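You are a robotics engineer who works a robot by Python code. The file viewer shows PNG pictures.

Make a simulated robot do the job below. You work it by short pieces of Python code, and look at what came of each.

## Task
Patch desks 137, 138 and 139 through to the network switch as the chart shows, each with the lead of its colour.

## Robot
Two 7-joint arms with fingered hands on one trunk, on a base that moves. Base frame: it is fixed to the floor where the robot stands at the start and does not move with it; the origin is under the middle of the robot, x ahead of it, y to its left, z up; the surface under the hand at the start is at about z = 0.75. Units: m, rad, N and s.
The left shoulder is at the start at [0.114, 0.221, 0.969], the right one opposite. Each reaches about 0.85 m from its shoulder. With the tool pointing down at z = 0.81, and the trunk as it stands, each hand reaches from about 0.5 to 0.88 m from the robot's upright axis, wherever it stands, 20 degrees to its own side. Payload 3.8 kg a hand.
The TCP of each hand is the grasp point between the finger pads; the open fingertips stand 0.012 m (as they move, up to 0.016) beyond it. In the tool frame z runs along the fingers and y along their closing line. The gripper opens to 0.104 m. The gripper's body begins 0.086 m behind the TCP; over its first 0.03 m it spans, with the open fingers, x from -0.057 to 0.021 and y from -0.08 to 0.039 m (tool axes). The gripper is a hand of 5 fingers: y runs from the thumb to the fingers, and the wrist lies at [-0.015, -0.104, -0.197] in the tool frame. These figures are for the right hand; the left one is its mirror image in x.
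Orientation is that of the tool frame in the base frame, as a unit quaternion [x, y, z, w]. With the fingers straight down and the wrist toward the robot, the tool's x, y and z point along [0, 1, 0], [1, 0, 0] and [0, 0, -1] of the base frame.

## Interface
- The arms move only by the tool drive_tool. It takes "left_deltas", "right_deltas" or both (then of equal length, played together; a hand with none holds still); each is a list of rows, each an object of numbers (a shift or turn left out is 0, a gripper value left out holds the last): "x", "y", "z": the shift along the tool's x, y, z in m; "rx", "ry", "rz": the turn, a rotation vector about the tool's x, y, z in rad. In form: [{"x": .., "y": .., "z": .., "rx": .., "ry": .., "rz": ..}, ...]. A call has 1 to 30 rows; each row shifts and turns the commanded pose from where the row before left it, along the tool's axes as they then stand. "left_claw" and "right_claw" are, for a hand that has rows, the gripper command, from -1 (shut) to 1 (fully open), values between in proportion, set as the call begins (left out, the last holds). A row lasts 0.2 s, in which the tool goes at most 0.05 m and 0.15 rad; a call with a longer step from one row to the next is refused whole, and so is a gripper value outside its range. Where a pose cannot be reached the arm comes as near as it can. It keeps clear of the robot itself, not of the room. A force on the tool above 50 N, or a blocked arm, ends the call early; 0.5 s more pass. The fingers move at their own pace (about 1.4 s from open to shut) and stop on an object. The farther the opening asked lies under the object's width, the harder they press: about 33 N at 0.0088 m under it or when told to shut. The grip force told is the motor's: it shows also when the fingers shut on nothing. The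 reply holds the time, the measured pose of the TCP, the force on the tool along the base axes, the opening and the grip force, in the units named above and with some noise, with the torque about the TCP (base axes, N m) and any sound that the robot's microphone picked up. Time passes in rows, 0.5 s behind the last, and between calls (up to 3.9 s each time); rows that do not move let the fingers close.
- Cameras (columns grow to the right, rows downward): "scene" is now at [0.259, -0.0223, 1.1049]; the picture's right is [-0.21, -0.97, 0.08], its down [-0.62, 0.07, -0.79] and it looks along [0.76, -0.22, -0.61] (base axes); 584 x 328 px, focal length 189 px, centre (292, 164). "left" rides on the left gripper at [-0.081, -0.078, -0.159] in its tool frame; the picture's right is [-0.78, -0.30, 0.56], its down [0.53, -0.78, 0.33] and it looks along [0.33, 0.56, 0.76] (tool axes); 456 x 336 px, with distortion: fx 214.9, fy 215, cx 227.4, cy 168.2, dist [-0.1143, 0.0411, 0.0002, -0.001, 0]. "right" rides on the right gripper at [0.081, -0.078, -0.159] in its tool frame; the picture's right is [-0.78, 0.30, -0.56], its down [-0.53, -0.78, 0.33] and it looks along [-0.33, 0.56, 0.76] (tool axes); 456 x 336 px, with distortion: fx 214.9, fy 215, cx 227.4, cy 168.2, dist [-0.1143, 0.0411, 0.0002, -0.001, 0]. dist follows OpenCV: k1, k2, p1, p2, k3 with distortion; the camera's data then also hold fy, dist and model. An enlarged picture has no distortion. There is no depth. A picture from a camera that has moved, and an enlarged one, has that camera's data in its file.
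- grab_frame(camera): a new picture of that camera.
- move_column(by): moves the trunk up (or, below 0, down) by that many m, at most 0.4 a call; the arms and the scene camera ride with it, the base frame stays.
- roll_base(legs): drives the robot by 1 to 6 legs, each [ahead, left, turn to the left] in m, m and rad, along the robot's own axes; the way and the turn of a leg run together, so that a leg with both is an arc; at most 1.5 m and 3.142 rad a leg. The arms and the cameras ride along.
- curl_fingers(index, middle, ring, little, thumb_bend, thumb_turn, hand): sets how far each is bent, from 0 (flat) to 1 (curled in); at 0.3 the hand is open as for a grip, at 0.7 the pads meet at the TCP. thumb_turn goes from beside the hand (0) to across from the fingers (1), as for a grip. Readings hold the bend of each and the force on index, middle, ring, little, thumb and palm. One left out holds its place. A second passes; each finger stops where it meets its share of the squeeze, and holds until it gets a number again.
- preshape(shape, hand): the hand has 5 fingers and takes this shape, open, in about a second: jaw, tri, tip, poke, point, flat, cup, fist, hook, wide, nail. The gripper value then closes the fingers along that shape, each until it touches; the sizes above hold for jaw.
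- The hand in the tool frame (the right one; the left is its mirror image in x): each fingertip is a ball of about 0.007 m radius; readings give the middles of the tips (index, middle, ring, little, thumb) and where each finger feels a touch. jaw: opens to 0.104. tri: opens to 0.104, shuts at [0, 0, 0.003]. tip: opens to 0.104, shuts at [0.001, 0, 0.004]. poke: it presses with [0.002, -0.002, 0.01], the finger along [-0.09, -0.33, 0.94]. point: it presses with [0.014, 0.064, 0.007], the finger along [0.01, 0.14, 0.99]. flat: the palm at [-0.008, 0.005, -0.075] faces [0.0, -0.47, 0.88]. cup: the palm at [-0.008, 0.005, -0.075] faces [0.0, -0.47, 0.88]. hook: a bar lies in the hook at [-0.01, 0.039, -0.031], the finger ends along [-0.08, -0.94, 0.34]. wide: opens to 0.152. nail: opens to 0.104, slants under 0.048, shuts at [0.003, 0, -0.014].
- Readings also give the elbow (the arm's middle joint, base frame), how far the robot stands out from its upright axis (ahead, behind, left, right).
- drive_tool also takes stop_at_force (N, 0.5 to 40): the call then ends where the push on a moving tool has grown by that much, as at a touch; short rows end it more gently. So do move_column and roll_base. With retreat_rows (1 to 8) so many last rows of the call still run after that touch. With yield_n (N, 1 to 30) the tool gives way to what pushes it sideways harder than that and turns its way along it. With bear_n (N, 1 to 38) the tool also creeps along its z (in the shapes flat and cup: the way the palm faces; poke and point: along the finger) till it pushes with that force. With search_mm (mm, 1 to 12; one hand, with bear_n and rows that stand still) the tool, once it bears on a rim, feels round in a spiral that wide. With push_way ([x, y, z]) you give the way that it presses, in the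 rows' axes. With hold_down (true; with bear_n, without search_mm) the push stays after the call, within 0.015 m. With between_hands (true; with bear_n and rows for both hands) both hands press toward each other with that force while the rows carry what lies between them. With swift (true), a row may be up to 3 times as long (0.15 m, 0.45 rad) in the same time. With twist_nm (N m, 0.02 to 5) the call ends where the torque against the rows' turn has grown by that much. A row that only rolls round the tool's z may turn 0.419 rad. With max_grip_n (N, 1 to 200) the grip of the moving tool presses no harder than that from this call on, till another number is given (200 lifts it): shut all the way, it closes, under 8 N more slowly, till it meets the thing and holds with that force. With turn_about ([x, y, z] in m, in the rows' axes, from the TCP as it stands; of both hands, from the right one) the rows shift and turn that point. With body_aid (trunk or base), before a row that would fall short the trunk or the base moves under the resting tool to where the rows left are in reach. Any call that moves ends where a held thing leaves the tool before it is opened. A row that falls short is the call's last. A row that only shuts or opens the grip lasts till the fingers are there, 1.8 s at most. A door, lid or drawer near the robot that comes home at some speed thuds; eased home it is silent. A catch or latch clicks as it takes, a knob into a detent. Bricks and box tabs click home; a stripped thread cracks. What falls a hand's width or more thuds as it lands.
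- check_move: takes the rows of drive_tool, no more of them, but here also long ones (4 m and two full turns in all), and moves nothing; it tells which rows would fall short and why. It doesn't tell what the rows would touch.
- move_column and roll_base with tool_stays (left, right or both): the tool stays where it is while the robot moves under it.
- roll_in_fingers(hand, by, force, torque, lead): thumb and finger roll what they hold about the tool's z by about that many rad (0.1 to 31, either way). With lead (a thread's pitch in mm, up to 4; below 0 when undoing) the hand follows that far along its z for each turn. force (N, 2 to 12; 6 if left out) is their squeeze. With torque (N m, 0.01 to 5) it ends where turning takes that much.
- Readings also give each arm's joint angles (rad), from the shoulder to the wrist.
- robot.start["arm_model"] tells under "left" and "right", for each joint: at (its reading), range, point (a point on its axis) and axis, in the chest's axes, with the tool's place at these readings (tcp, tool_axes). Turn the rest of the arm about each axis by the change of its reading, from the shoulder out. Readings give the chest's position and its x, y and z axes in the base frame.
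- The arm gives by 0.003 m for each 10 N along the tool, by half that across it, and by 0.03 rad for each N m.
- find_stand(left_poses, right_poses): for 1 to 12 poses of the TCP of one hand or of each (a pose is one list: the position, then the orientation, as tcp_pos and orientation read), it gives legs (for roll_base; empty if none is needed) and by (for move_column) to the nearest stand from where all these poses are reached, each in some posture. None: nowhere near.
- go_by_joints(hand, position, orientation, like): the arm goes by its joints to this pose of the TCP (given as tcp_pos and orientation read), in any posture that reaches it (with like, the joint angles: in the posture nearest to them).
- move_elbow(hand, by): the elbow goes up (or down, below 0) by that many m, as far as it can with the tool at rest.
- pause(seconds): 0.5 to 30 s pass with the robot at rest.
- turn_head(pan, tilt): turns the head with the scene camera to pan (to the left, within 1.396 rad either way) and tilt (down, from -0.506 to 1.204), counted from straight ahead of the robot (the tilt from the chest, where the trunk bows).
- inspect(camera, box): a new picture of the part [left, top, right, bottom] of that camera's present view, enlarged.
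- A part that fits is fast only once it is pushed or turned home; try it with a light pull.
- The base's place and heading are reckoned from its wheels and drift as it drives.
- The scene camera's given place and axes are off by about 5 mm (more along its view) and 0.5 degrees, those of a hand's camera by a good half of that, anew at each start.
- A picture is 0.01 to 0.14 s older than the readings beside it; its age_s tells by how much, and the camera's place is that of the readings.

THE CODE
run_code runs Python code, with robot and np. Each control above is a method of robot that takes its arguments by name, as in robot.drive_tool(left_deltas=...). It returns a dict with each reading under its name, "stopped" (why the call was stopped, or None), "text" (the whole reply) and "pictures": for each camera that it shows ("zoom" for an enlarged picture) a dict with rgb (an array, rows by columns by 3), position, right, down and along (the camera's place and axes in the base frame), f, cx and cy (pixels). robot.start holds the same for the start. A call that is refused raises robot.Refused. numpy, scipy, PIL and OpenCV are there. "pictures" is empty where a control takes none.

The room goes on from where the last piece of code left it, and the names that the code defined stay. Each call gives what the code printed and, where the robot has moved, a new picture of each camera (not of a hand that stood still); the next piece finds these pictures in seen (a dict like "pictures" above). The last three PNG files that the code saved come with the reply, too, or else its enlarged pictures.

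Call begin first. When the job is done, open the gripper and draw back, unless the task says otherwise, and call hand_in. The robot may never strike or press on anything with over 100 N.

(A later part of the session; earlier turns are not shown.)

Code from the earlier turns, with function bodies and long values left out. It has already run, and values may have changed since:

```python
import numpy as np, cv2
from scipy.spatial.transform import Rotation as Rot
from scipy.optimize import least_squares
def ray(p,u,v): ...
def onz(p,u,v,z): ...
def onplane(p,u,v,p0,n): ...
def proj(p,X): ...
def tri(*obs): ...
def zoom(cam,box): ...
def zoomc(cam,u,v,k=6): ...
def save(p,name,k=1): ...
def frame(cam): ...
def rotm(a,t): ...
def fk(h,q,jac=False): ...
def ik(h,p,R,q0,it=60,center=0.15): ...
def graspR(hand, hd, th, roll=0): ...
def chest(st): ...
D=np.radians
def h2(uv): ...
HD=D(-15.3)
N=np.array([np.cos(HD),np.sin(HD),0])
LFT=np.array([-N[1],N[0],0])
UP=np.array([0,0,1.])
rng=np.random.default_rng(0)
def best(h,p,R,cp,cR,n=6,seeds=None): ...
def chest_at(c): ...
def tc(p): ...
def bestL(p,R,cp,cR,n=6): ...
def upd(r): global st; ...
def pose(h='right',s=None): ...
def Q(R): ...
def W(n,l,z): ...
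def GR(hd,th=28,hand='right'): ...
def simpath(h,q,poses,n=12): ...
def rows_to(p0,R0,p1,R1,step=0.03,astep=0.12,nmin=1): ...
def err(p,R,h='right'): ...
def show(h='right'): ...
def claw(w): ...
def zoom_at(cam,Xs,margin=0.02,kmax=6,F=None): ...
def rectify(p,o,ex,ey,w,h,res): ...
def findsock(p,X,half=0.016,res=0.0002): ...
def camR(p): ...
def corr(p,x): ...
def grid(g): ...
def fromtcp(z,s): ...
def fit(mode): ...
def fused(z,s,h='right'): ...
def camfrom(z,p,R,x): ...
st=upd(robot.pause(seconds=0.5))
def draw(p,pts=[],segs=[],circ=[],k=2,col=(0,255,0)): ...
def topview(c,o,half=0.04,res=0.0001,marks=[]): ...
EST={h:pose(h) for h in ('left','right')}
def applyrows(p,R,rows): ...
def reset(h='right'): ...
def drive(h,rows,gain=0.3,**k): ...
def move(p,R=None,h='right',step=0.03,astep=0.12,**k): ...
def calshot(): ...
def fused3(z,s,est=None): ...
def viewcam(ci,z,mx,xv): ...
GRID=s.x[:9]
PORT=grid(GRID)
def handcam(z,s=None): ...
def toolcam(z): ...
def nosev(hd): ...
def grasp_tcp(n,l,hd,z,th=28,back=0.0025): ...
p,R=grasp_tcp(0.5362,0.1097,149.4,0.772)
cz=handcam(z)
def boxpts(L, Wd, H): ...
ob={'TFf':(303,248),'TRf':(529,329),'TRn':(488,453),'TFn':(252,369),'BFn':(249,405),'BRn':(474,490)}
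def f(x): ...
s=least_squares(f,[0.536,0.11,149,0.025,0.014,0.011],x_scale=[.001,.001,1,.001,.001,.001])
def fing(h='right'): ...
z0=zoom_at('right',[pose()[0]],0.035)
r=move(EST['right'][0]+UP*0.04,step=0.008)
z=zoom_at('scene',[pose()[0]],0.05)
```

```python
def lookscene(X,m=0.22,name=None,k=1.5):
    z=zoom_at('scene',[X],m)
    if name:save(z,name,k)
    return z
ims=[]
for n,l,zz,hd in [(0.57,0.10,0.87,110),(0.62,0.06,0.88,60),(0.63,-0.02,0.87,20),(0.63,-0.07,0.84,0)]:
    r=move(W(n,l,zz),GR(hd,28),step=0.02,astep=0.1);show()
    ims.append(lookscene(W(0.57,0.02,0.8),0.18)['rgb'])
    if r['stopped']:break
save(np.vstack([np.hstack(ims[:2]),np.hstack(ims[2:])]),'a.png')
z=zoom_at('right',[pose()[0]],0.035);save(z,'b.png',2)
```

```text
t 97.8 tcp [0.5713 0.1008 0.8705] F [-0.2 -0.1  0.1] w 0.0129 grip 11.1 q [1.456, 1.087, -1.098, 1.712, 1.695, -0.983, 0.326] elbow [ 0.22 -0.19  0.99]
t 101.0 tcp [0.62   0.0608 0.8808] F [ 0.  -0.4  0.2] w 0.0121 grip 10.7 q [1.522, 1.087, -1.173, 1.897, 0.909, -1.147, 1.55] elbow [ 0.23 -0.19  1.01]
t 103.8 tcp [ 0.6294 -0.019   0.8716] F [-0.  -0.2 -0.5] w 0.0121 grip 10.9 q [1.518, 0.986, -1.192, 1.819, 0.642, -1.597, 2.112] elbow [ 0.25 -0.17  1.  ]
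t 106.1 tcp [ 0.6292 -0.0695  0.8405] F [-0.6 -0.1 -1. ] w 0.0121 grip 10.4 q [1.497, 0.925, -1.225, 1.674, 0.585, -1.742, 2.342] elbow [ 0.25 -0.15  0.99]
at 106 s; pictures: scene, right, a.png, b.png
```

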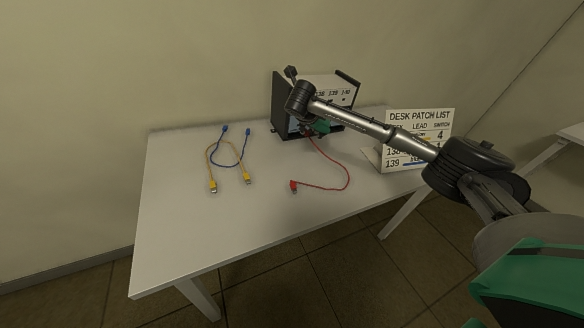

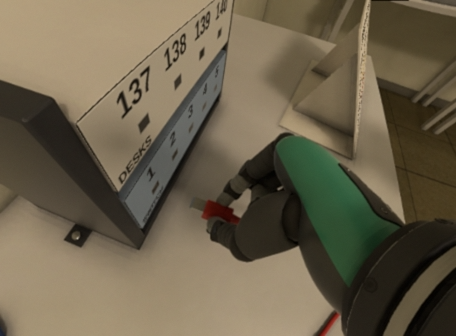

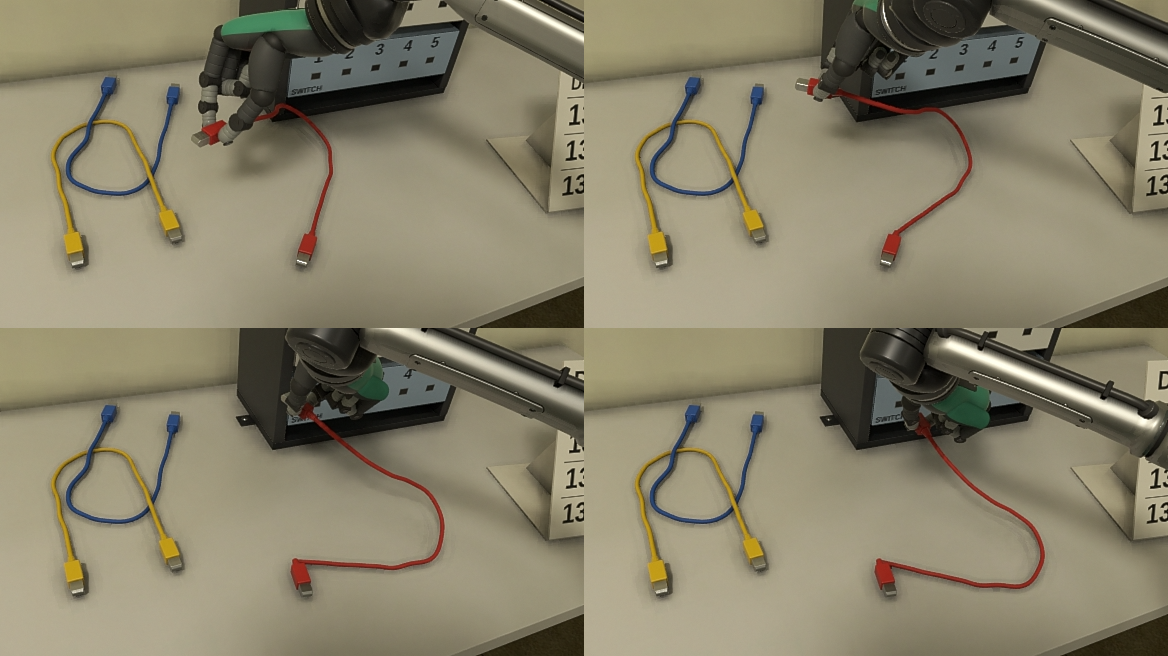

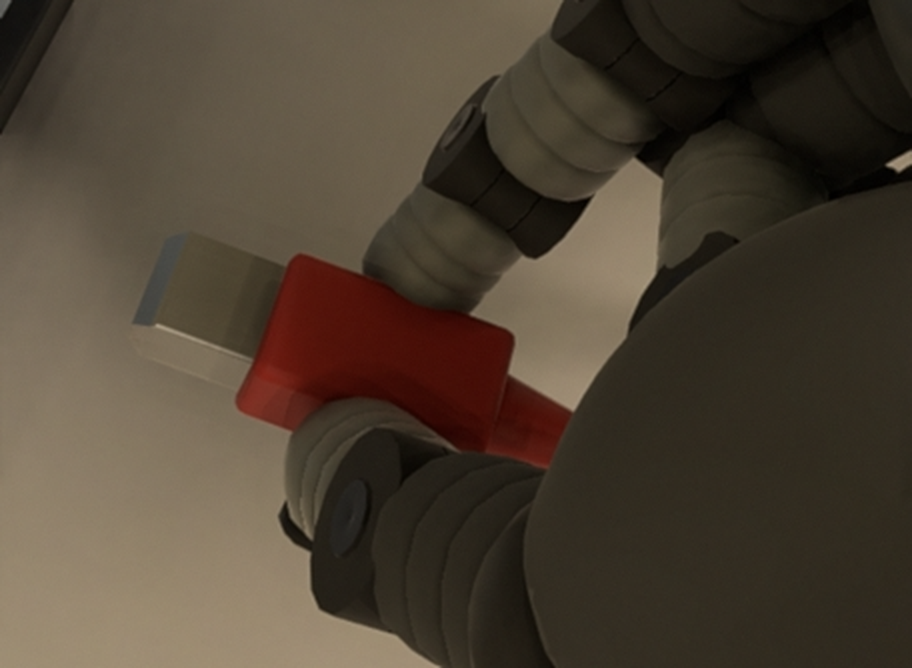

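```python
cp,cR=chest(st)
FL=frame('left');pl,Rl=pose('left');TposL=np.array([-0.081,-0.078,-0.159]);TRL=Rl.T@camR(FL);print(TRL.T)
tgt=W(0.69,-0.15,0.85);cands=[]
handpts=np.array([[x,y,z] for x in(-0.028,0.058) for y in(-0.055,0.045) for z in(-0.13,-0.01)]+[list(TposL)])
for it in range(2500):
    C=W(rng.uniform(0.58,0.68),rng.uniform(0.25,0.42),rng.uniform(0.83,0.88))
    d=tgt-C;d/=np.linalg.norm(d)
    dc=np.array([rng.uniform(0.0,0.6),rng.uniform(-0.45,0.2),1]);dc/=np.linalg.norm(dc)
    ax=np.cross(dc,d);R0=rotm(ax/np.linalg.norm(ax),np.arccos(dc@d));Rc=rotm(d,rng.uniform(-np.pi,np.pi))@R0
    R=Rc@TRL.T;p=C-R@TposL;hp=np.array([tc(x) for x in p+handpts@R.T])
    if hp[:,2].min()<0.82 or hp[:,0].max()>0.8 or hp[:,1].min()<0.17:continue
    q,e,m,pts=ik('left',cR.T@(p-cp),cR.T@R,st['left_joint angles'],it=35)
    if e>0.002:continue
    ap=np.array([tc(cp+cR@x) for x in pts])
    if ap[3:,2].min()<0.86:continue
    cands.append((m,tc(C),p,R,q,ap,hp))
cands.sort(key=lambda c:-c[0]);print(len(cands))
for c in cands[:8]:print('%.2f'%c[0],c[1].round(2),'tcp',tc(c[2]).round(2),'q',c[4].round(2),'elb',c[5][3].round(2),'wr',c[5][5].round(2),c[6].min(0).round(2))
```

```text
[[-0.7754 -0.2962  0.5577]
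 [ 0.5352 -0.777   0.3313]
 [ 0.3352  0.5554  0.761 ]]
156
1.01 [0.59 0.42 0.86] tcp [0.68 0.27 0.94] q [ 1.31  0.61 -1.07  1.48 -0.73  0.43  0.17] elb [0.29 0.65 0.93] wr [0.55 0.45 0.95] [0.54 0.23 0.86]
1.01 [0.58 0.41 0.84] tcp [0.64 0.24 0.9 ] q [ 1.32  0.61 -1.14  1.51 -0.89  0.54  0.1 ] elb [0.29 0.65 0.93] wr [0.54 0.43 0.94] [0.5  0.2  0.84]
0.99 [0.61 0.41 0.88] tcp [0.67 0.23 0.93] q [ 1.54  0.59 -1.34  1.44 -0.79  0.47  0.1 ] elb [0.32 0.64 0.97] wr [0.56 0.42 0.97] [0.52 0.19 0.88]
0.96 [0.59 0.42 0.88] tcp [0.63 0.25 0.96] q [ 1.41  0.55 -1.08  1.3  -0.54  0.9   0.24] elb [0.31 0.63 0.94] wr [0.59 0.46 0.98] [0.52 0.22 0.88]
0.93 [0.59 0.41 0.85] tcp [0.65 0.25 0.95] q [ 1.18  0.53 -0.88  1.43 -0.71  0.7   0.02] elb [0.29 0.63 0.9 ] wr [0.56 0.46 0.94] [0.51 0.22 0.85]
0.92 [0.59 0.4  0.87] tcp [0.69 0.24 0.94] q [ 1.5   0.52 -1.25  1.25 -0.46  0.61  0.36] elb [0.32 0.62 0.96] wr [0.6  0.44 0.97] [0.55 0.21 0.87]
0.90 [0.63 0.42 0.86] tcp [0.67 0.24 0.93] q [ 1.3   0.5  -1.    1.32 -0.8   0.75 -0.17] elb [0.3  0.62 0.92] wr [0.58 0.45 0.95] [0.52 0.21 0.86]
0.90 [0.58 0.4  0.87] tcp [0.66 0.24 0.94] q [ 1.44  0.49 -1.14  1.2  -0.42  0.82  0.38] elb [0.32 0.62 0.95] wr [0.6  0.45 0.96] [0.54 0.21 0.87]
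at 106 s; pictures: none, as the robot has not moved
```

```python
sel=[c for c in cands if c[1][1]<0.35 and c[1][0]>0.61][0]
print(sel[0],sel[1],tc(sel[2]),sel[4],sel[6].min(0),sel[6].max(0))
OBSP,OBSR,OBSQ=sel[2],sel[3],sel[4]
upd(robot.preshape(shape='fist',hand='left'))
PARKP=OBSP+W(-0.12,0.2,0.08)
q,e,m,_=ik('left',cR.T@(PARKP-cp),cR.T@OBSR,OBSQ);print(q,e,m)
r=upd(robot.go_by_joints(hand='left',position=[float(x) for x in PARKP],orientation=Q(OBSR),like=[float(x) for x in q]));reset('left');show('left')
r=move(OBSP,OBSR,h='left');show('left');show()
upd(robot.pause(seconds=0.5))
z=zoom_at('left',[pose()[0]+0.02*N],0.05);save(z,'a.png',2)
```

```text
Traceback (most recent call last):
  File "code32", line 2, in <module>
    sel=[c for c in cands if c[1][1]<0.35 and c[1][0]>0.61][0]
        ~~~~~~~~~~~~~~~~~~~~~~~~~~~~~~~~~~~~~~~~~~~~~~~~~~~^^^
IndexError: list index out of range
at 106 s; pictures: none, as the robot has not moved
```

```python
print(sorted([(round(c[1][1],2),round(c[1][0],2),round(c[0],2)) for c in cands])[:12])
sel=[c for c in cands if c[1][1]<0.39 and c[1][0]>0.60][0]
print(sel[0],sel[1],tc(sel[2]),sel[4],sel[6].min(0),sel[6].max(0))
OBSP,OBSR,OBSQ=sel[2],sel[3],sel[4]
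upd(robot.preshape(shape='fist',hand='left'))
PARKP=OBSP+W(-0.12,0.2,0.08)
q,e,m,_=ik('left',cR.T@(PARKP-cp),cR.T@OBSR,OBSQ);print(q,e,m)
r=upd(robot.go_by_joints(hand='left',position=[float(x) for x in PARKP],orientation=Q(OBSR),like=[float(x) for x in q]));reset('left');show('left')
r=move(OBSP,OBSR,h='left');show('left');show()
upd(robot.pause(seconds=0.5))
z=zoom_at('left',[pose()[0]+0.02*N],0.05);save(z,'a.png',2)
```

```text
[(np.float64(0.34), np.float64(0.58), np.float64(0.28)), (np.float64(0.35), np.float64(0.6), np.float64(0.55)), (np.float64(0.36), np.float64(0.58), np.float64(0.37)), (np.float64(0.36), np.float64(0.58), np.float64(0.64)), (np.float64(0.36), np.float64(0.59), np.float64(0.59)), (np.float64(0.36), np.float64(0.6), np.float64(0.26)), (np.float64(0.36), np.float64(0.61), np.float64(0.7)), (np.float64(0.36), np.float64(0.61), np.float64(0.78)), (np.float64(0.36), np.float64(0.62), np.float64(0.52)), (np.float64(0.36), np.float64(0.62), np.float64(0.8)), (np.float64(0.36), np.float64(0.63), np.float64(0.31)), (np.float64(0.36), np.float64(0.63), np.float64(0.52))]
0.8673390366345242 [0.6034 0.3859 0.8785] [0.6751 0.2314 0.9728] [ 1.3584  0.4659 -1.0036  1.2747 -0.5839  0.7032  0.1793] [0.5465 0.2011 0.8785] [0.7028 0.3859 1.0329]
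[ 1.0394  1.1367 -0.5788  1.8233 -0.4005  0.8647  0.3411] 3.5728595001387456e-16 0.6899670120033843
t 112.6 tcp [0.5559 0.4314 1.0527] F [ 0.3 -0.1 -0.3] w 0.0 grip 0.0 q [-0.304, 2.185, 0.302, 1.82, 0.836, 1.037, -0.555] elbow [0.18 0.74 1.18]
t 114.8 tcp [0.6628 0.2474 0.9805] F [0.3 0.1 1.2] w 0.0 grip 0.1 q [-1.143, 2.564, 1.141, 1.36, 0.709, 0.726, -0.559] elbow [0.32 0.64 1.07]
t 114.8 tcp [ 0.6295 -0.0686  0.8416] F [-0.2  0.8 -0.6] w 0.0125 grip 10.9 q [1.506, 0.929, -1.232, 1.679, 0.585, -1.742, 2.344] elbow [ 0.26 -0.16  0.99]
at 115 s; pictures: scene, left, a.png
```

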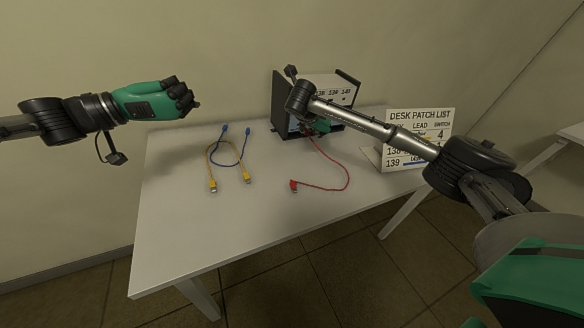

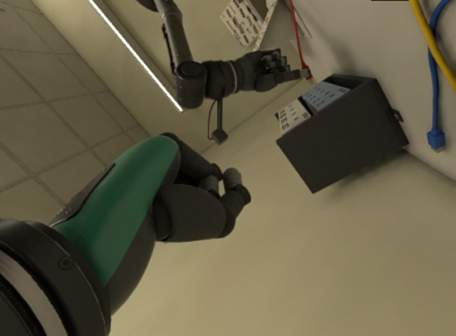

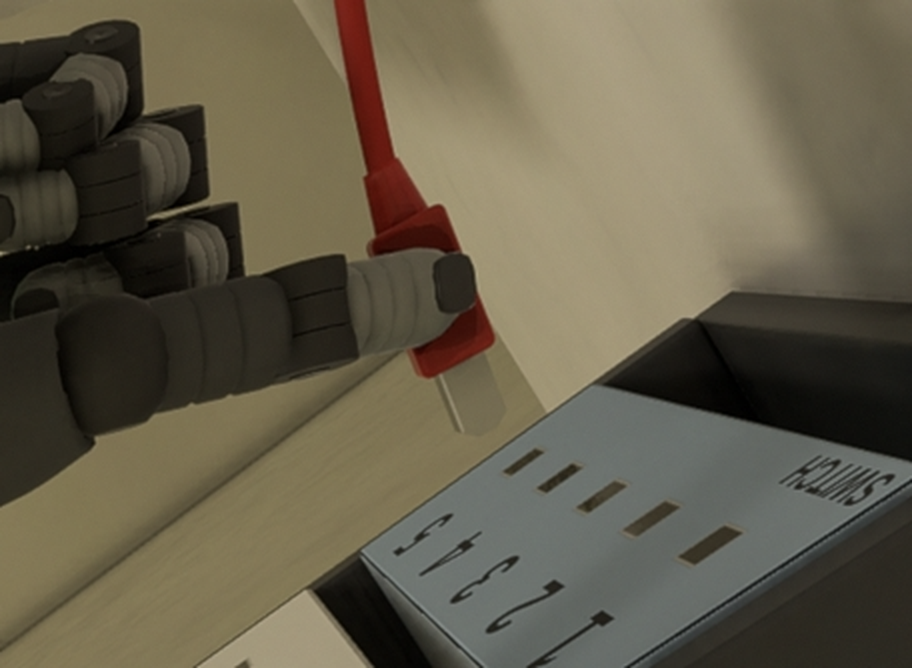

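```python
BL,BW,BH=0.0257,0.0145,0.011
Rp0=rotm([0,0,1],HD+D(149.21));c0=W(0.5371,0.1086,0.7555)
obn={'a':(202,231),'b':(156,324),'c':(184,240),'d':(141,323),'e':(160,357)}
def f(x):
    nl,nw,nh,ch=x;x1=BL/2+nl
    B={'a':(x1-ch,-nw/2,nh/2),'b':(x1-ch,nw/2,nh/2),'c':(x1,-nw/2+ch*0.6,nh/2-ch*0.6),'d':(x1,nw/2-ch*0.6,nh/2-ch*0.6),'e':(x1-ch,nw/2,-nh/2)}
    return np.concatenate([proj(cz,c0+Rp0@np.array(B[k]))*2-obn[k] for k in obn])
s=least_squares(f,[0.014,0.012,0.008,0.002],x_scale=0.001);print(s.x,s.fun.round(1))
def refine(cams,sp,sr,keys=None,half=0.015,verbose=True):
    x=np.zeros(6)
    for it in range(2):
        ob=[];ims=[]
        for c in cams:
            cc=corr(c,x)
            for k in keys or PORT:
                u,v=proj(cc,PORT[k]);H_,W_=c['rgb'].shape[:2]
                if not(8<u<W_-8 and 8<v<H_-8):continue
                uv,im,sz=findsock(cc,PORT[k],half if it==0 else 0.012)
                if uv is not None and 0.0115<sz[0]<0.0155 and 0.008<sz[1]<0.011:ob.append((c,k,uv))
        if not ob:print('no sockets');return x
        def f(x):return np.r_[np.concatenate([(proj(corr(c,x),PORT[k])-uv)/0.2 for c,k,uv in ob]),x[:3]/sp,x[3:]/sr]
        s=least_squares(f,x,x_scale=0.001,loss='soft_l1');x=s.x
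    if verbose:print('  sockets',[k for c,k,uv in ob],'rms px %.2f'%(np.sqrt(np.mean(s.fun[:-6]**2))*0.2),(x*1000).round(1))
    return x
FLz=zoom_at('left',list(PORT.values())+[pose()[0]],0.02)
zl=z
save(np.hstack([rectify(FLz,W(0.703,-0.17,0.86),-LFT,-UP,700,400,0.0005)]),'a.png')
```

```text
[0.0129 0.0122 0.007  0.0018] [ 0.2 -0.6  0.7  5.2 -1.  -2.5  4.2 -4.4 -2.6 -2.3]
at 115 s; pictures: a.png
```

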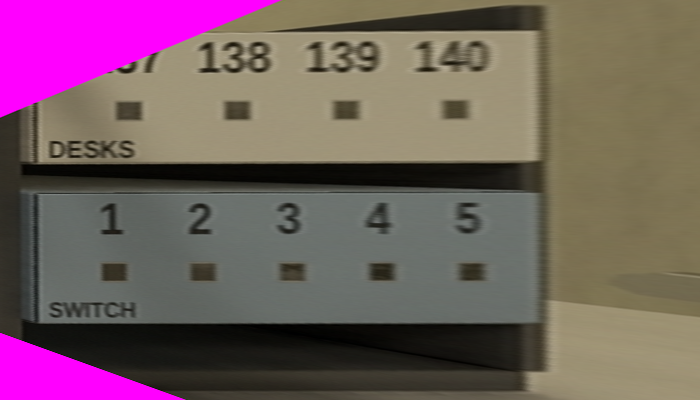

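```python
px={'137':(129,110),'138':(237,110),'139':(346,110),'140':(456,109),'1':(114,272),'2':(203,272),'3':(292,272),'4':(382,272),'5':(472,272)}
obl=[(k,proj(FLz,W(0.703,-0.17,0.86)-LFT*(u-349.5)*0.0005-UP*(v-199.5)*0.0005)) for k,(u,v) in px.items()]
s=least_squares(lambda x:np.r_[np.concatenate([(proj(corr(FLz,x),PORT[k])-uv)/0.3 for k,uv in obl]),x[:3]/0.003,x[3:]/0.005],np.zeros(6),x_scale=0.001)
MXL=s.x;print(MXL,s.fun.round(1))
NL,NW,NH,CH=0.013,0.012,0.008,0.0018
def plug_edges():
    E=[]
    def box(x0,x1,w,h,tag,front=True,rear=True):
        for sy in(-1,1):
            for sz in(-1,1):E.append((np.array([x0,sy*w/2,sz*h/2]),np.array([x1,sy*w/2,sz*h/2]),np.array([0,sy,0]),np.array([0,0,sz]),tag))
        for x,sx,on in((x0,-1,rear),(x1,1,front)):
            if not on:continue
            for s_ in(-1,1):
                E.append((np.array([x,-w/2,s_*h/2]),np.array([x,w/2,s_*h/2]),np.array([sx,0,0]),np.array([0,0,s_]),tag))
                E.append((np.array([x,s_*w/2,-h/2]),np.array([x,s_*w/2,h/2]),np.array([sx,0,0]),np.array([0,s_,0]),tag))
    box(-BL/2,BL/2,BW,BH,'b');box(BL/2,BL/2+NL-CH,NW,NH,'n',False,False)
    box(BL/2+NL-1e-5,BL/2+NL,NW-0.002,NH-0.002,'t',True,False)
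    return E
PE=plug_edges()
def overlay(c,P,R,k=2,col=(0,255,0)):
    o=R.T@(c['position']-P);segs=[]
    for a,b,n1,n2,tag in PE:
        v=o-(a+b)/2
        if v@n1>0 or v@n2>0:segs.append((P+R@a,P+R@b))
    return draw(c,segs=segs,k=k,col=col)
def chroma(c,colour):
    im=cv2.GaussianBlur(c['rgb'].astype(np.float32),(0,0),0.6)+4;r,g,b=im[...,0],im[...,1],im[...,2];s=r+g+b
    return {'red':(r-g)/s,'yellow':((r+g)/2-b)/s,'blue':(b-r)/s}[colour],s/3
from scipy.ndimage import map_coordinates
def samples(c,P,R,pinch):
    o=R.T@(c['position']-P);out=[];RR=0.0007
    for a,b,n1,n2,tag in PE:
        v=o-(a+b)/2;v/=np.linalg.norm(v)
        if tag=='t' or (v@n1>0)==(v@n2>0):continue
        L=np.linalg.norm(b-a);e=(b-a)/L;m=np.cross(e,v);m/=np.linalg.norm(m)
        if m@(n1+n2)<0:m=-m
        rr=RR if tag=='b' else 0.0003
        for t in np.arange(0.0015,L-0.001,0.0007):
            X=a+e*t-(n1+n2)*rr+m*rr
            if tag=='n' and X[0]<BL/2+0.002+max(0,-v[0])*0.012:continue
            if tag=='b' and X[0]<-BL/2+0.001 and abs(e[0])<0.5:continue
            if pinch is not None:
                hid=False
                for T in pinch:
                    d=R.T@(T-P)-X
                    if np.linalg.norm(d-(d@v)*v)<0.0085 and d@v>-0.002:hid=True
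                if hid:continue
            out.append((X,m,tag))
    return out
def fitplug(cams,P,R,colour,pinch=None,rngs=(0.003,0.0015,0.0008,0.0005),prior=None,verbose=True):
    CH_=[chroma(c,colour) for c in cams]
    for rg in rngs:
        ob=[]
        for c,(ch,gr) in zip(cams,CH_):
            for X,m,tag in samples(c,P,R,pinch):
                if tag=='n' and rg>0.001:continue
                ts=np.linspace(-rg,rg,41);uv=proj(c,P+(X+ts[:,None]*m)@R.T)
                val=map_coordinates(ch if tag=='b' else gr,[uv[:,1]-0.5,uv[:,0]-0.5],order=1,mode='nearest')
                g=np.gradient(val,ts*1000);g=-g if tag=='b' else np.abs(g)
                i=int(np.argmax(g))
                if i in(0,40) or g[i]<(0.08 if tag=='b' else 10):continue
                w=np.maximum(g-0.6*g[i],0)*(np.abs(ts-ts[i])<0.0005);t=(w@ts)/w.sum()
                u=proj(c,P+R@(X+t*m));nn=uv[-1]-uv[0];tt=None
                # image normal of the edge
                o=R.T@(c['position']-P)-X;e=np.cross(m,o);e/=np.linalg.norm(e);tt=proj(c,P+R@(X+e*0.001))-proj(c,P+R@X);tt/=np.linalg.norm(tt)
                ob.append((c,X,u,np.array([-tt[1],tt[0]]),tag))
        grp=[(c,np.array([o[1] for o in ob if o[0] is c]),np.array([o[2] for o in ob if o[0] is c]),np.array([o[3] for o in ob if o[0] is c])) for c in cams if any(o[0] is c for o in ob)]
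        def f(x):
            P1=P+x[:3];R1=Rot.from_rotvec(x[3:]).as_matrix()@R
            o=[((proj(c,P1+X@R1.T)-u)*n).sum(1)/0.5 for c,X,u,n in grp]
            o.append(prior(P1,R1) if prior else np.r_[x[:3]/0.005,x[3:]/0.3]);return np.concatenate(o)
        s=least_squares(f,np.zeros(6),x_scale=[.001]*3+[.03]*3,loss='soft_l1' if rg>0.001 else 'cauchy')
        P=P+s.x[:3];R=Rot.from_rotvec(s.x[3:]).as_matrix()@R
    if verbose:print('  fit n',[len(g[1]) for g in grp],'med px %.2f'%(np.median(np.abs(s.fun[:-6]))*0.5))
    return P,R
def ypr(R): return np.degrees(Rot.from_matrix(rotm([0,0,1],-HD)@R).as_euler('ZYX'))*np.array([1,-1,1])  # heading, nose-up, roll
P1,R1=fitplug([cz],c0,Rp0,'red');print(tc(P1),ypr(R1))
save(overlay(cz,P1,R1),'a.png')
```

```text
[ 0.0007 -0.0034  0.0019  0.0061 -0.0018 -0.0015] [ 0.8 -0.3 -0.4 -0.1 -1.1  0.6  0.9 -0.4 -0.   0.2 -0.   0.1 -0.3 -0.1  0.  -0.   0.1 -0.   0.2 -1.1  0.6  1.2 -0.4 -0.3]
  fit n [119] med px 0.18
[0.5366 0.1079 0.7576] [150.0142   1.4186  13.1778]
at 115 s; pictures: a.png
```

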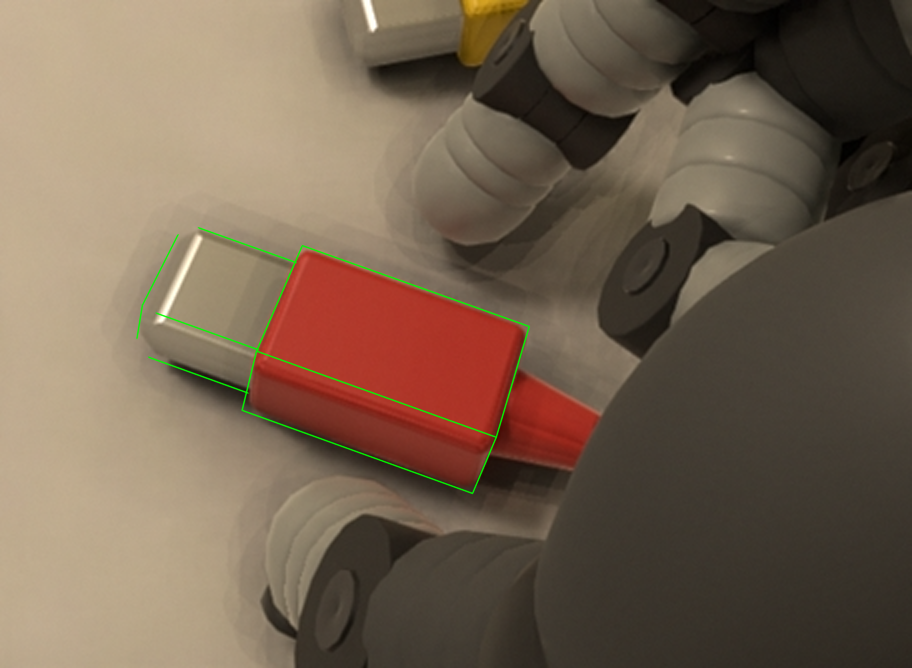

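```python
def flatprior(P1,R1): 
    a=ypr(R1);return np.r_[(P1[2]-0.75-BH/2)/0.0002,a[1]/0.1,a[2]/0.1,0,0,0]
BL,BW,BH=0.026,0.015,0.012;NL,NW,NH,CH=0.013,0.012,0.008,0.0018;PE=plug_edges()
P1,R1=fitplug([cz],c0,Rp0,'red',prior=flatprior);print(tc(P1),ypr(R1))
im0=overlay(cz,P1,R1)
def look(sockR=True):
    upd(robot.pause(seconds=0.5))
    p,R=EST['right'];ctr=p+R@np.array([0.008,0,0.006])
    F=frame('right');zr=zoom_at('right',[ctr],0.03,F=F)
    vis=[PORT[k] for k in PORT if 5<proj(F,PORT[k])[0]<451 and 5<proj(F,PORT[k])[1]<331]
    vis.sort(key=lambda X:np.linalg.norm(X-ctr))
    zs=zoom_at('right',vis[:6],0.015,F=F)
    cr=handcam(zr);cs=handcam(zs)
    x=refine([cs],0.0007,0.002,half=0.018);cr=corr(cr,x);cs=corr(cs,x)
    F=frame('left');zl=corr(zoom_at('left',[ctr+0.01*N],0.035,F=F),MXL);zl2=corr(zoom_at('left',list(PORT.values()),0.015,F=F),MXL)
    x=refine([zl,zl2],0.001,0.003,half=0.022);zl=corr(zl,x)
    return cr,cs,zl
cr,cs,cl=look()
p,R=EST['right'];Pp=p+R@np.array([0.0,-0.002,0.0035])+0.003*N-0.003*UP;Rp=rotm([0,0,1],HD)@rotm([0,1,0],D(-10))
tips=[p+R@np.array(st['right_fingertips'][i]) for i in(0,4)]
Pp,Rp=fitplug([cr,cl],Pp,Rp,'red',pinch=tips);print(tc(Pp),ypr(Rp))
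save(im0,'a.png');save(overlay(cr,Pp,Rp),'b.png');save(overlay(cl,Pp,Rp),'c.png')
```

```text
fit n [115] med px 0.24
[0.5371 0.109  0.7542] [148.9915   0.0125   0.0007]
  sockets ['137', '138', '139', '140', '1', '2', '3', '4', '5'] rms px 0.14 [-0.3  0.2 -0.3  1.2 -0.2  1.4]
  sockets ['1', '2', '3', '4', '5', '137', '138', '139', '140', '1', '2', '3', '4', '5'] rms px 0.12 [-1.3  0.5 -0.9  0.7  1.2  0.7]
  fit n [88, 85] med px 0.44
[ 0.6345 -0.068   0.8358] [1.4092 9.2513 4.1817]
at 116 s; pictures: scene, a.png, b.png, c.png
```

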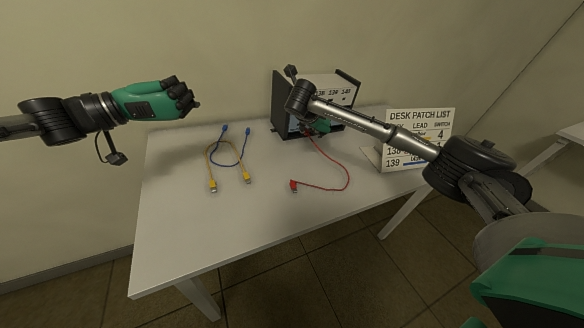

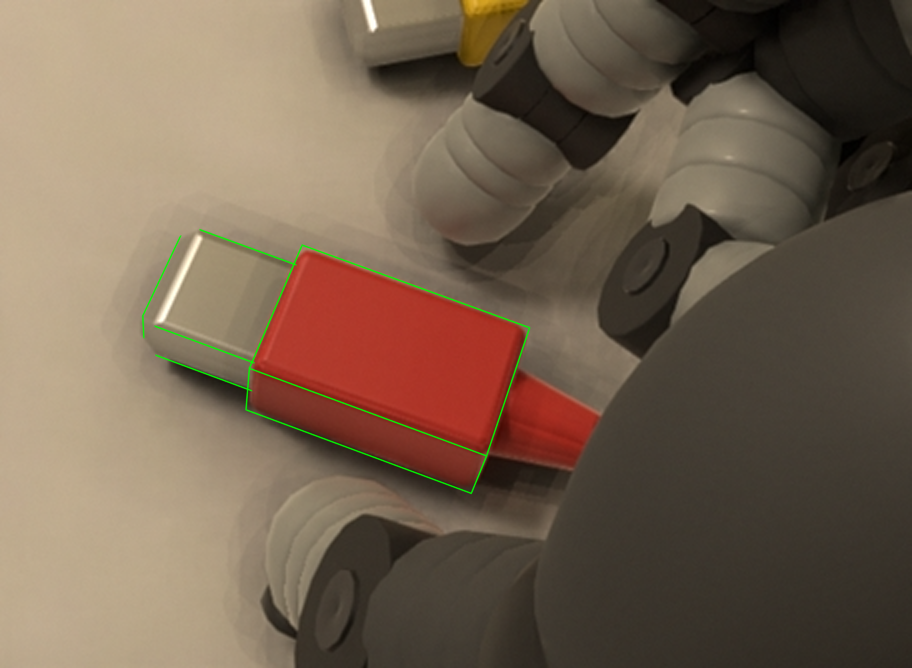

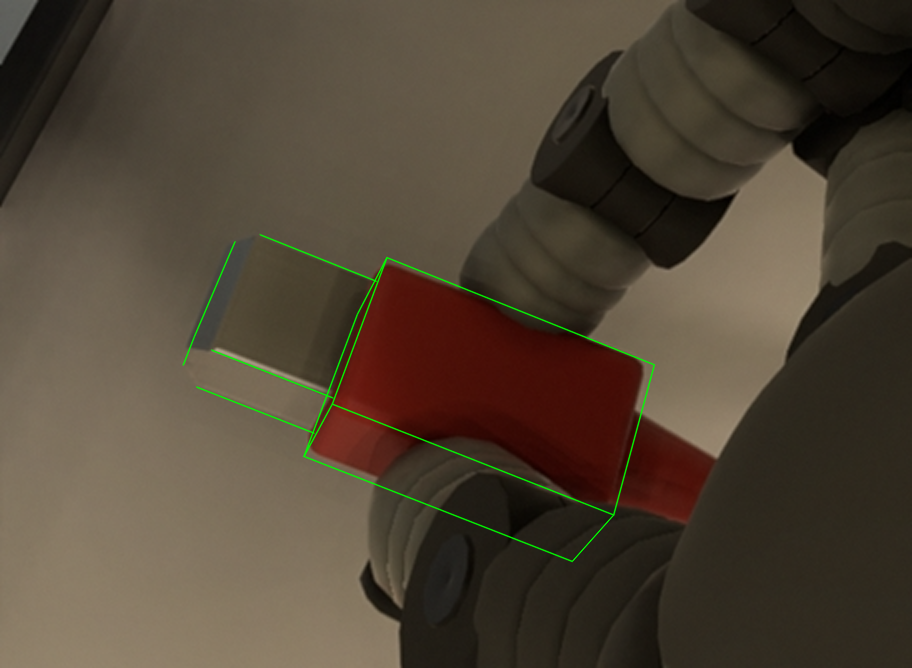

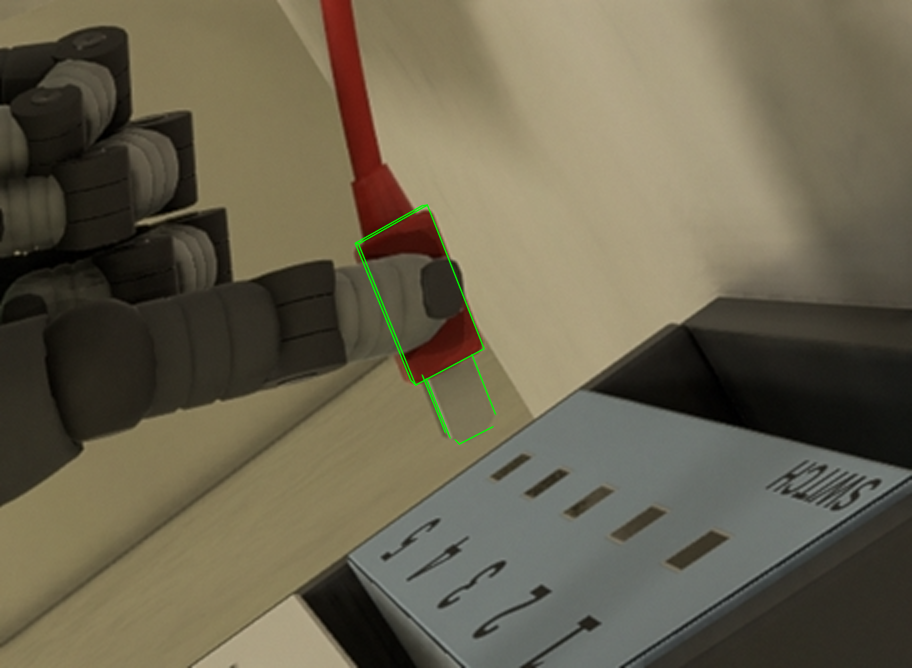

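```python
def intool(P,R):
    p,Rt=EST['right'];return Rt.T@(P-p),Rt.T@R
def fromtool(a):
    p,Rt=EST['right'];return p+Rt@a[0],Rt@a[1]
INH=intool(Pp,Rp)
def crop(im,c,X,half,k):
    u,v=proj(c,X)*k;M=np.float32([[1,0,half-u],[0,1,half-v]]);return cv2.warpAffine(im,M,(2*half,2*half))
def bright(c,g=1.0):
    q=dict(c);a=c['rgb'].astype(np.float32);a=a/np.percentile(a,97);q['rgb']=(np.clip(a,0,1)**0.8*235).astype(np.uint8);return q
def measure(colour,pic=True):
    global INH,Pp,Rp,cr,cs,cl
    cr,cs,cl=look();p,R=EST['right']
    tips=[p+R@np.array(st['right_fingertips'][i]) for i in(0,4)]
    Pp,Rp=fitplug([cr,cl],*fromtool(INH),colour,pinch=tips);INH=intool(Pp,Rp)
    print('  plug',tc(Pp),'hd/up/roll',ypr(Rp).round(1),'tip',tc(Pp+Rp[:,0]*(BL/2+NL)),'in tool',INH[0])
    if pic:
        X=Pp+Rp[:,0]*0.006
        a=crop(overlay(bright(cr),Pp,Rp,2),cr,X,300,2);b=crop(overlay(bright(cl),Pp,Rp,4),cl,X,300,4)
        a0=crop(draw(bright(cr),k=2),cr,X,300,2);b0=crop(draw(bright(cl),k=4),cl,X,300,4)
        save(np.hstack([a,b]),'a.png');save(np.hstack([a0,b0]),'b.png')
r=drive('right',[{}]*5,claw=-1,max_grip_n=200);show();fing()
measure('red',False)
robot.pause(seconds=5)
measure('red');show()
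```

```text
t 117.1 tcp [ 0.6292 -0.0703  0.8406] F [-0.   0.1  1.1] w 0.0109 grip 14.5 q [1.506, 0.929, -1.232, 1.679, 0.585, -1.742, 2.344] elbow [ 0.26 -0.16  0.98]
tips [0.0005, 0.0107, 0.0041] [0.0078, -0.0146, 0.0017] touch [[0.0022, 0.0069, 0.0034], None, None, None, [0.0067, -0.0088, 0.0017]] ff [12.8, 0.1, 0.0, 0.0, 12.7, 0.1]
  sockets ['137', '138', '139', '140', '1', '2', '3', '4', '5'] rms px 0.11 [-0.5  0.1 -0.2  1.  -0.2  1.1]
  sockets ['1', '2', '3', '4', '5', '137', '138', '139', '140', '1', '2', '3', '4', '5'] rms px 0.12 [-1.3  0.6 -0.9  0.8  1.4  0.5]
  fit n [42, 79] med px 0.37
  plug [ 0.6358 -0.0679  0.836 ] hd/up/roll [13.3 14.5  1.7] tip [ 0.6603 -0.0621  0.8425] in tool [ 0.0034 -0.0021  0.0067]
  sockets ['137', '138', '139', '140', '1', '2', '3', '4', '5'] rms px 0.12 [-0.4  0.2 -0.3  0.9 -0.3  0.9]
  sockets ['1', '2', '3', '4', '5', '137', '138', '139', '140', '1', '2', '3', '4', '5'] rms px 0.14 [-1.2  0.5 -1.2  0.5  1.1  0.6]
  fit n [64, 86] med px 0.34
  plug [ 0.6369 -0.0676  0.8364] hd/up/roll [ 0.9 15.6  4.4] tip [ 0.6619 -0.0672  0.8434] in tool [ 0.0046 -0.0024  0.0068]
t 124.3 tcp [ 0.6292 -0.0703  0.8405] F [ 0.4  1.2 -0.4] w 0.0102 grip 14.6 q [1.506, 0.929, -1.232, 1.679, 0.585, -1.742, 2.344] elbow [ 0.25 -0.15  0.98]
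at 124 s; pictures: scene, a.png, b.png
```

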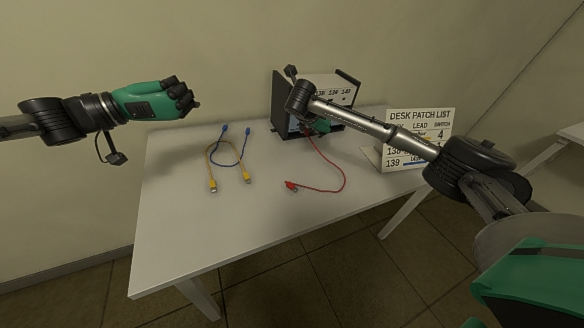

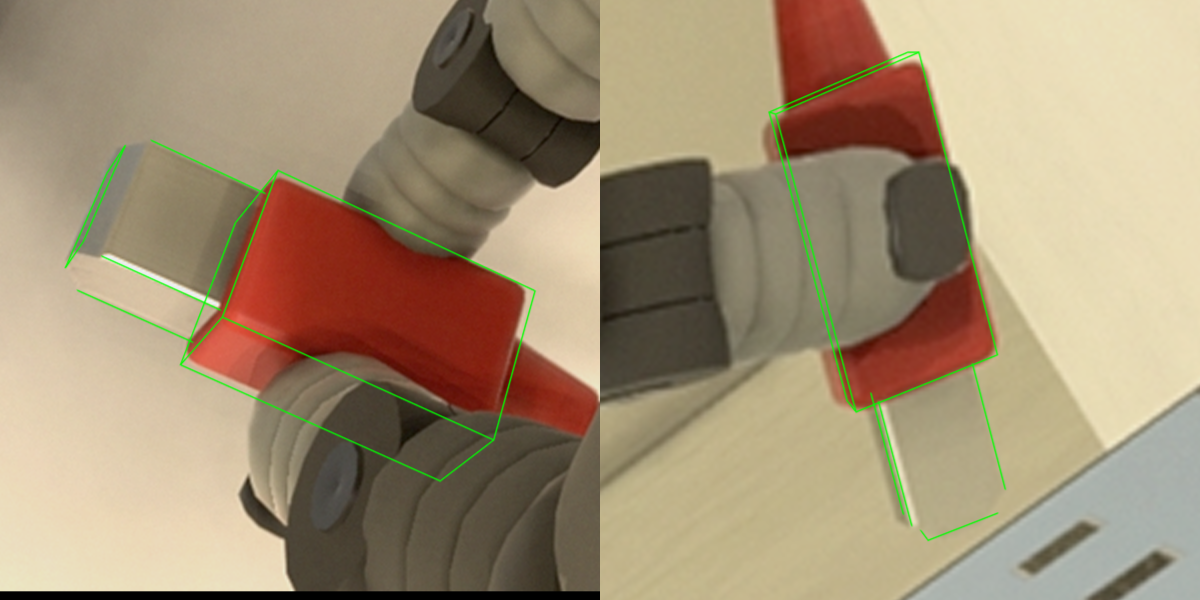

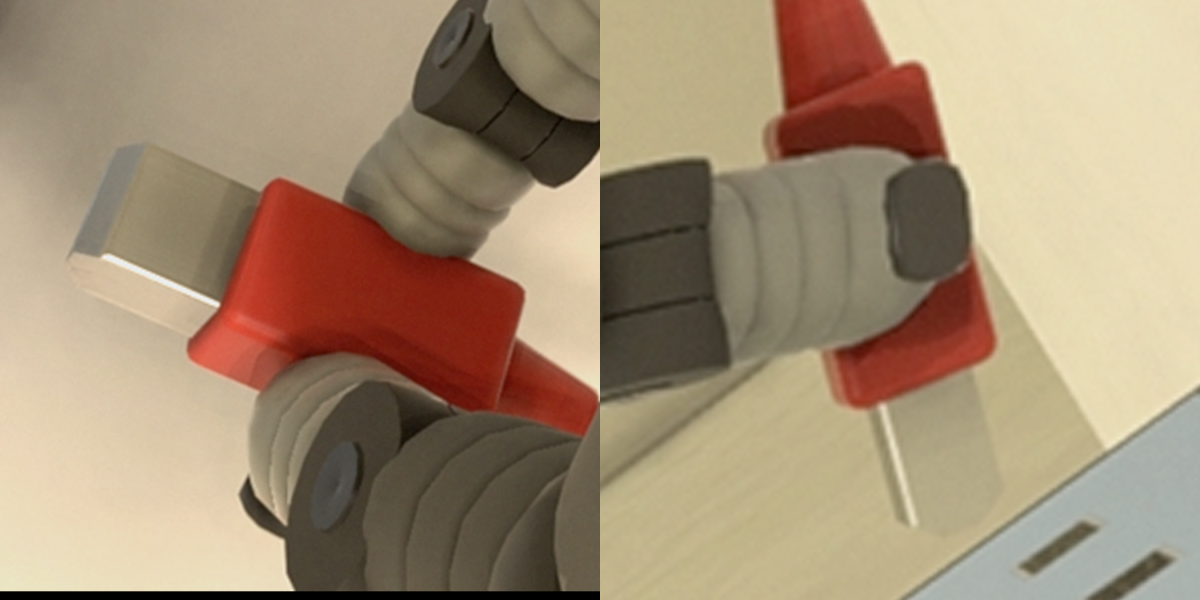

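```python
r=drive('right',[{}]*5,claw=-1,max_grip_n=20);show();fing()
for i in range(3):
    measure('red',i==2);fing()
    if i<2:robot.pause(seconds=3)
show()
```

```text
t 125.4 tcp [ 0.6292 -0.0703  0.8405] F [-0.  -0.7  0. ] w 0.011 grip 9.3 q [1.506, 0.929, -1.232, 1.679, 0.585, -1.742, 2.344] elbow [ 0.25 -0.15  0.98]
tips [0.0012, 0.0105, 0.0047] [0.0039, -0.0138, 0.003] touch [[0.0019, 0.0061, 0.0038], None, None, None, [0.0026, -0.0091, 0.0025]] ff [7.8, 0.0, 0.1, 0.0, 7.9, 0.0]
  sockets ['137', '138', '139', '140', '1', '2', '3', '4', '5'] rms px 0.11 [-0.5  0.1 -0.2  0.7 -0.5  0.8]
  sockets ['1', '2', '3', '4', '5', '137', '138', '139', '140', '1', '2', '3', '4', '5'] rms px 0.13 [-1.3  0.6 -1.   0.7  1.2  0.5]
  fit n [80, 72] med px 0.37
  plug [ 0.6351 -0.0677  0.8358] hd/up/roll [-4.5 13.9  5.7] tip [ 0.6602 -0.0697  0.842 ] in tool [ 0.0028 -0.0024  0.0067]
tips [0.0012, 0.0105, 0.0047] [0.0026, -0.0149, 0.0037] touch [[0.001, 0.0066, 0.0041], None, None, None, [0.0023, -0.0091, 0.003]] ff [7.5, 0.1, 0.1, 0.0, 7.3, 0.1]
  sockets ['137', '138', '139', '140', '1', '2', '3', '4', '5'] rms px 0.11 [-0.5  0.2 -0.3  0.7 -0.6  0.9]
  sockets ['1', '2', '3', '4', '5', '137', '138', '139', '140', '1', '2', '3', '4', '5'] rms px 0.14 [-1.3  0.6 -1.1  0.6  1.1  0.6]
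  fit n [76, 72] med px 0.34
  plug [ 0.6341 -0.0672  0.8357] hd/up/roll [ 1.4 13.4  3.4] tip [ 0.6594 -0.0666  0.8417] in tool [ 0.0019 -0.0029  0.0063]
tips [0.0012, 0.0105, 0.0047] [0.0016, -0.0158, 0.0021] touch [[0.0004, 0.0049, 0.0032], None, None, None, [0.001, -0.0099, 0.0027]] ff [8.2, 0.1, 0.0, 0.0, 7.9, 0.0]
  sockets ['137', '138', '139', '140', '1', '2', '3', '4', '5'] rms px 0.13 [-0.5  0.2 -0.3  0.7 -0.6  0.9]
  sockets ['1', '2', '3', '4', '5', '137', '138', '139', '140', '1', '2', '3', '4', '5'] rms px 0.13 [-1.2  0.5 -1.1  0.5  1.1  0.6]
  fit n [77, 76] med px 0.28
  plug [ 0.6344 -0.0672  0.836 ] hd/up/roll [ 0.7 14.2  0.4] tip [ 0.6596 -0.0669  0.8424] in tool [ 0.0023 -0.0028  0.0062]
tips [0.0012, 0.0105, 0.0047] [0.0009, -0.0147, 0.0031] touch [[0.0009, 0.0047, 0.002], None, None, None, [0.0008, -0.0099, 0.0032]] ff [8.0, 0.0, 0.0, 0.1, 8.1, 0.1]
t 133.0 tcp [ 0.6292 -0.0703  0.8405] F [-0.1  0.3  0.3] w 0.0128 grip 9.1 q [1.506, 0.929, -1.232, 1.679, 0.585, -1.742, 2.344] elbow [ 0.25 -0.15  0.98]
at 133 s; pictures: scene, a.png, b.png
```

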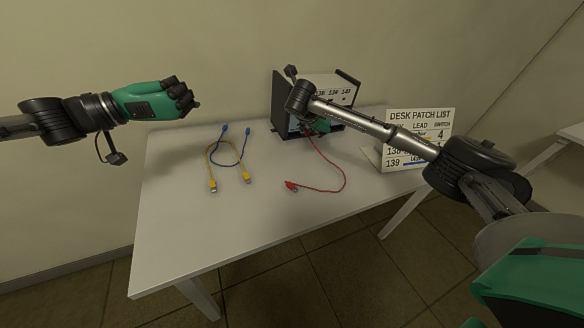

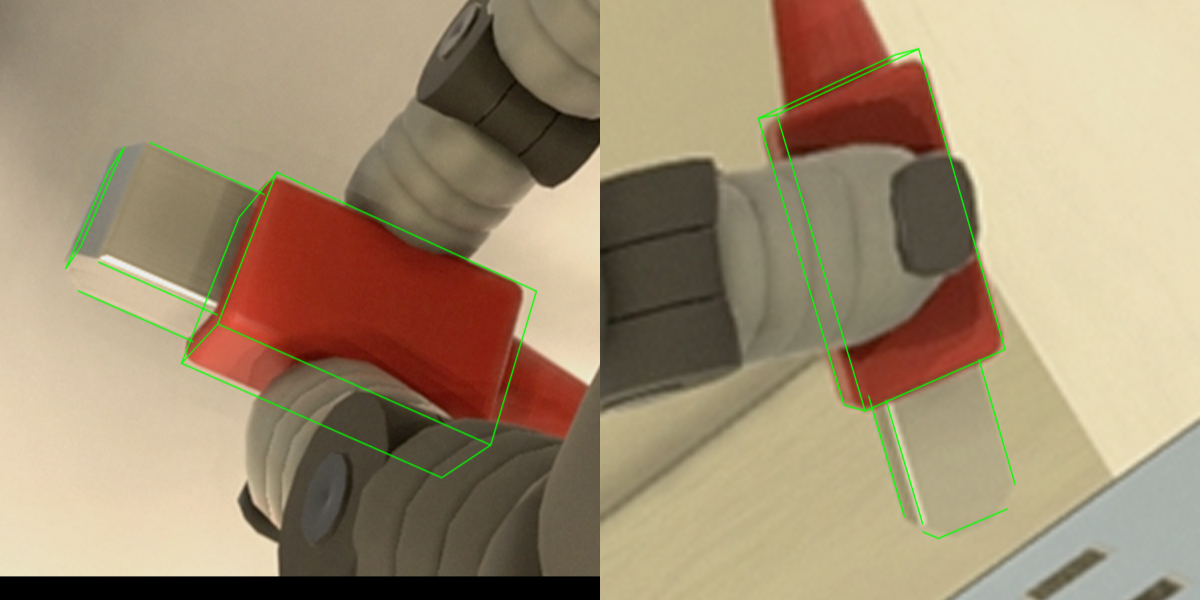

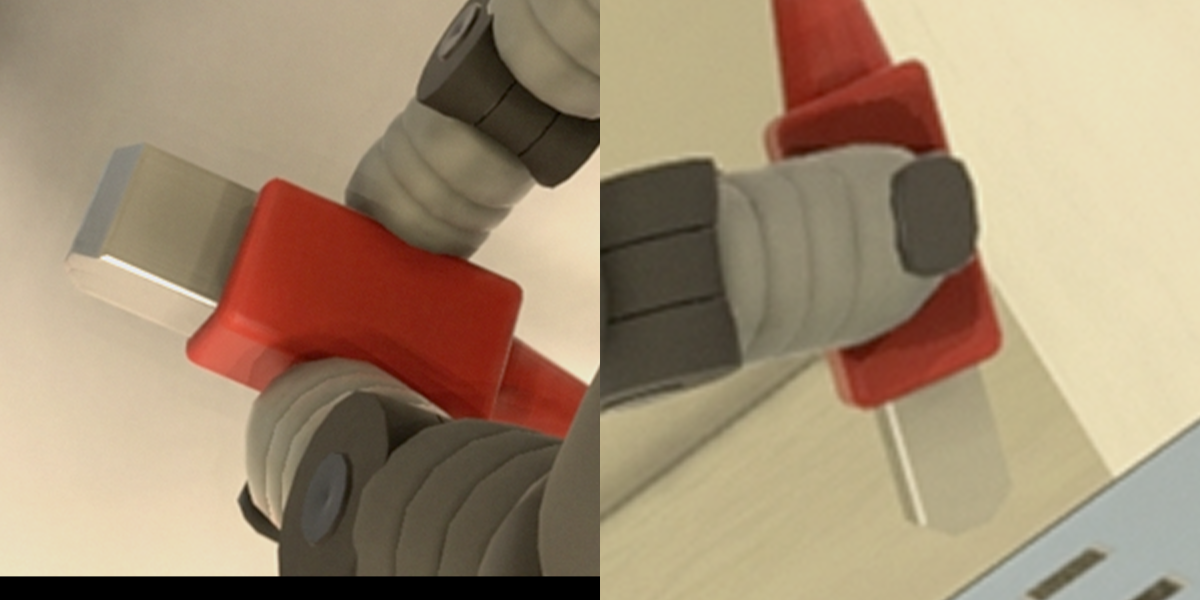

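```python
RA=GRID[3];NR=np.cos(RA)*N+np.sin(RA)*LFT;LR=np.cross(UP,NR);RRACK=np.stack([NR,LR,UP],1)
def tiprel(k):
    t=Pp+Rp[:,0]*(BL/2+NL)-PORT[k];return np.array([t@NR,t@LR,t[2]])*1000
def align(k,gap,pitch=0,rollgain=0.5,**kw):
    a=ypr(Rp);Rd=RRACK@rotm([0,1,0],D(-pitch))@rotm([1,0,0],D(a[2]*(1-rollgain)))
    Pd=PORT[k]-NR*gap-Rd[:,0]*(BL/2+NL)
    Rt=Rd@INH[1].T;pt=Pd-Rt@INH[0]
    r=move(pt,Rt,step=0.01,astep=0.06,**kw)
    print('tilt',np.degrees(np.arcsin(Rt[:,2]@NR)).round(1));return r
align('1',0.020,pitch=1);show()
measure('red',False);print(tiprel('1'))
align('1',0.007,pitch=1,stop_at_force=4);show()
measure('red');print(tiprel('1'));fing()
save(lookscene(PORT['1']+UP*0.07,0.15),'c.png',1.5)
```

```text
tilt 14.7
t 134.4 tcp [ 0.6529 -0.082   0.8237] F [-0.9  0.3 -0.7] w 0.0128 grip 9.5 q [1.573, 0.75, -1.248, 1.33, 0.651, -1.785, 2.112] elbow [ 0.29 -0.12  0.99]
  sockets ['137'] rms px 0.01 [ 0.2 -0.8 -0.1  0.6  0.2  0.1]
  sockets ['140', '1', '2', '3', '4', '5', '137', '138', '139', '140', '1', '2', '3', '4', '5'] rms px 0.21 [-1.4  0.6 -0.9  0.8  1.5  0.6]
  fit n [75, 54] med px 0.44
  plug [ 0.6565 -0.0802  0.8176] hd/up/roll [ 0.2 -1.7  0.2] tip [ 0.6825 -0.0801  0.8168] in tool [ 0.0013 -0.0011  0.0063]
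[-21.3288  -1.7971  -1.4591]
tilt 17.5
t 136.3 tcp [ 0.6686 -0.0775  0.824 ] F [-0.3 -0.2  0.6] w 0.0129 grip 8.2 q [1.574, 0.714, -1.246, 1.281, 0.618, -1.754, 2.138] elbow [ 0.3  -0.11  0.99]
no sockets
  sockets ['139', '1', '137', '138', '139', '1', '3'] rms px 0.13 [-1.9  0.6 -1.4  0.6  2.1  0.4]
  fit n [74, 69] med px 0.27
  plug [ 0.6712 -0.0764  0.8181] hd/up/roll [ 0.   4.4 -0.8] tip [ 0.6971 -0.0764  0.82  ] in tool [ 0.0013 -0.0024  0.0062]
[-6.7542  2.0793  1.7422]
tips [0.0012, 0.0105, 0.0047] [-0.0001, -0.0154, 0.0022] touch [[0.0011, 0.0047, 0.0028], None, None, None, [0.001, -0.0104, 0.0024]] ff [8.3, 0.1, 0.1, 0.1, 8.3, 0.1]
at 137 s; pictures: scene, right, a.png, b.png, c.png
```

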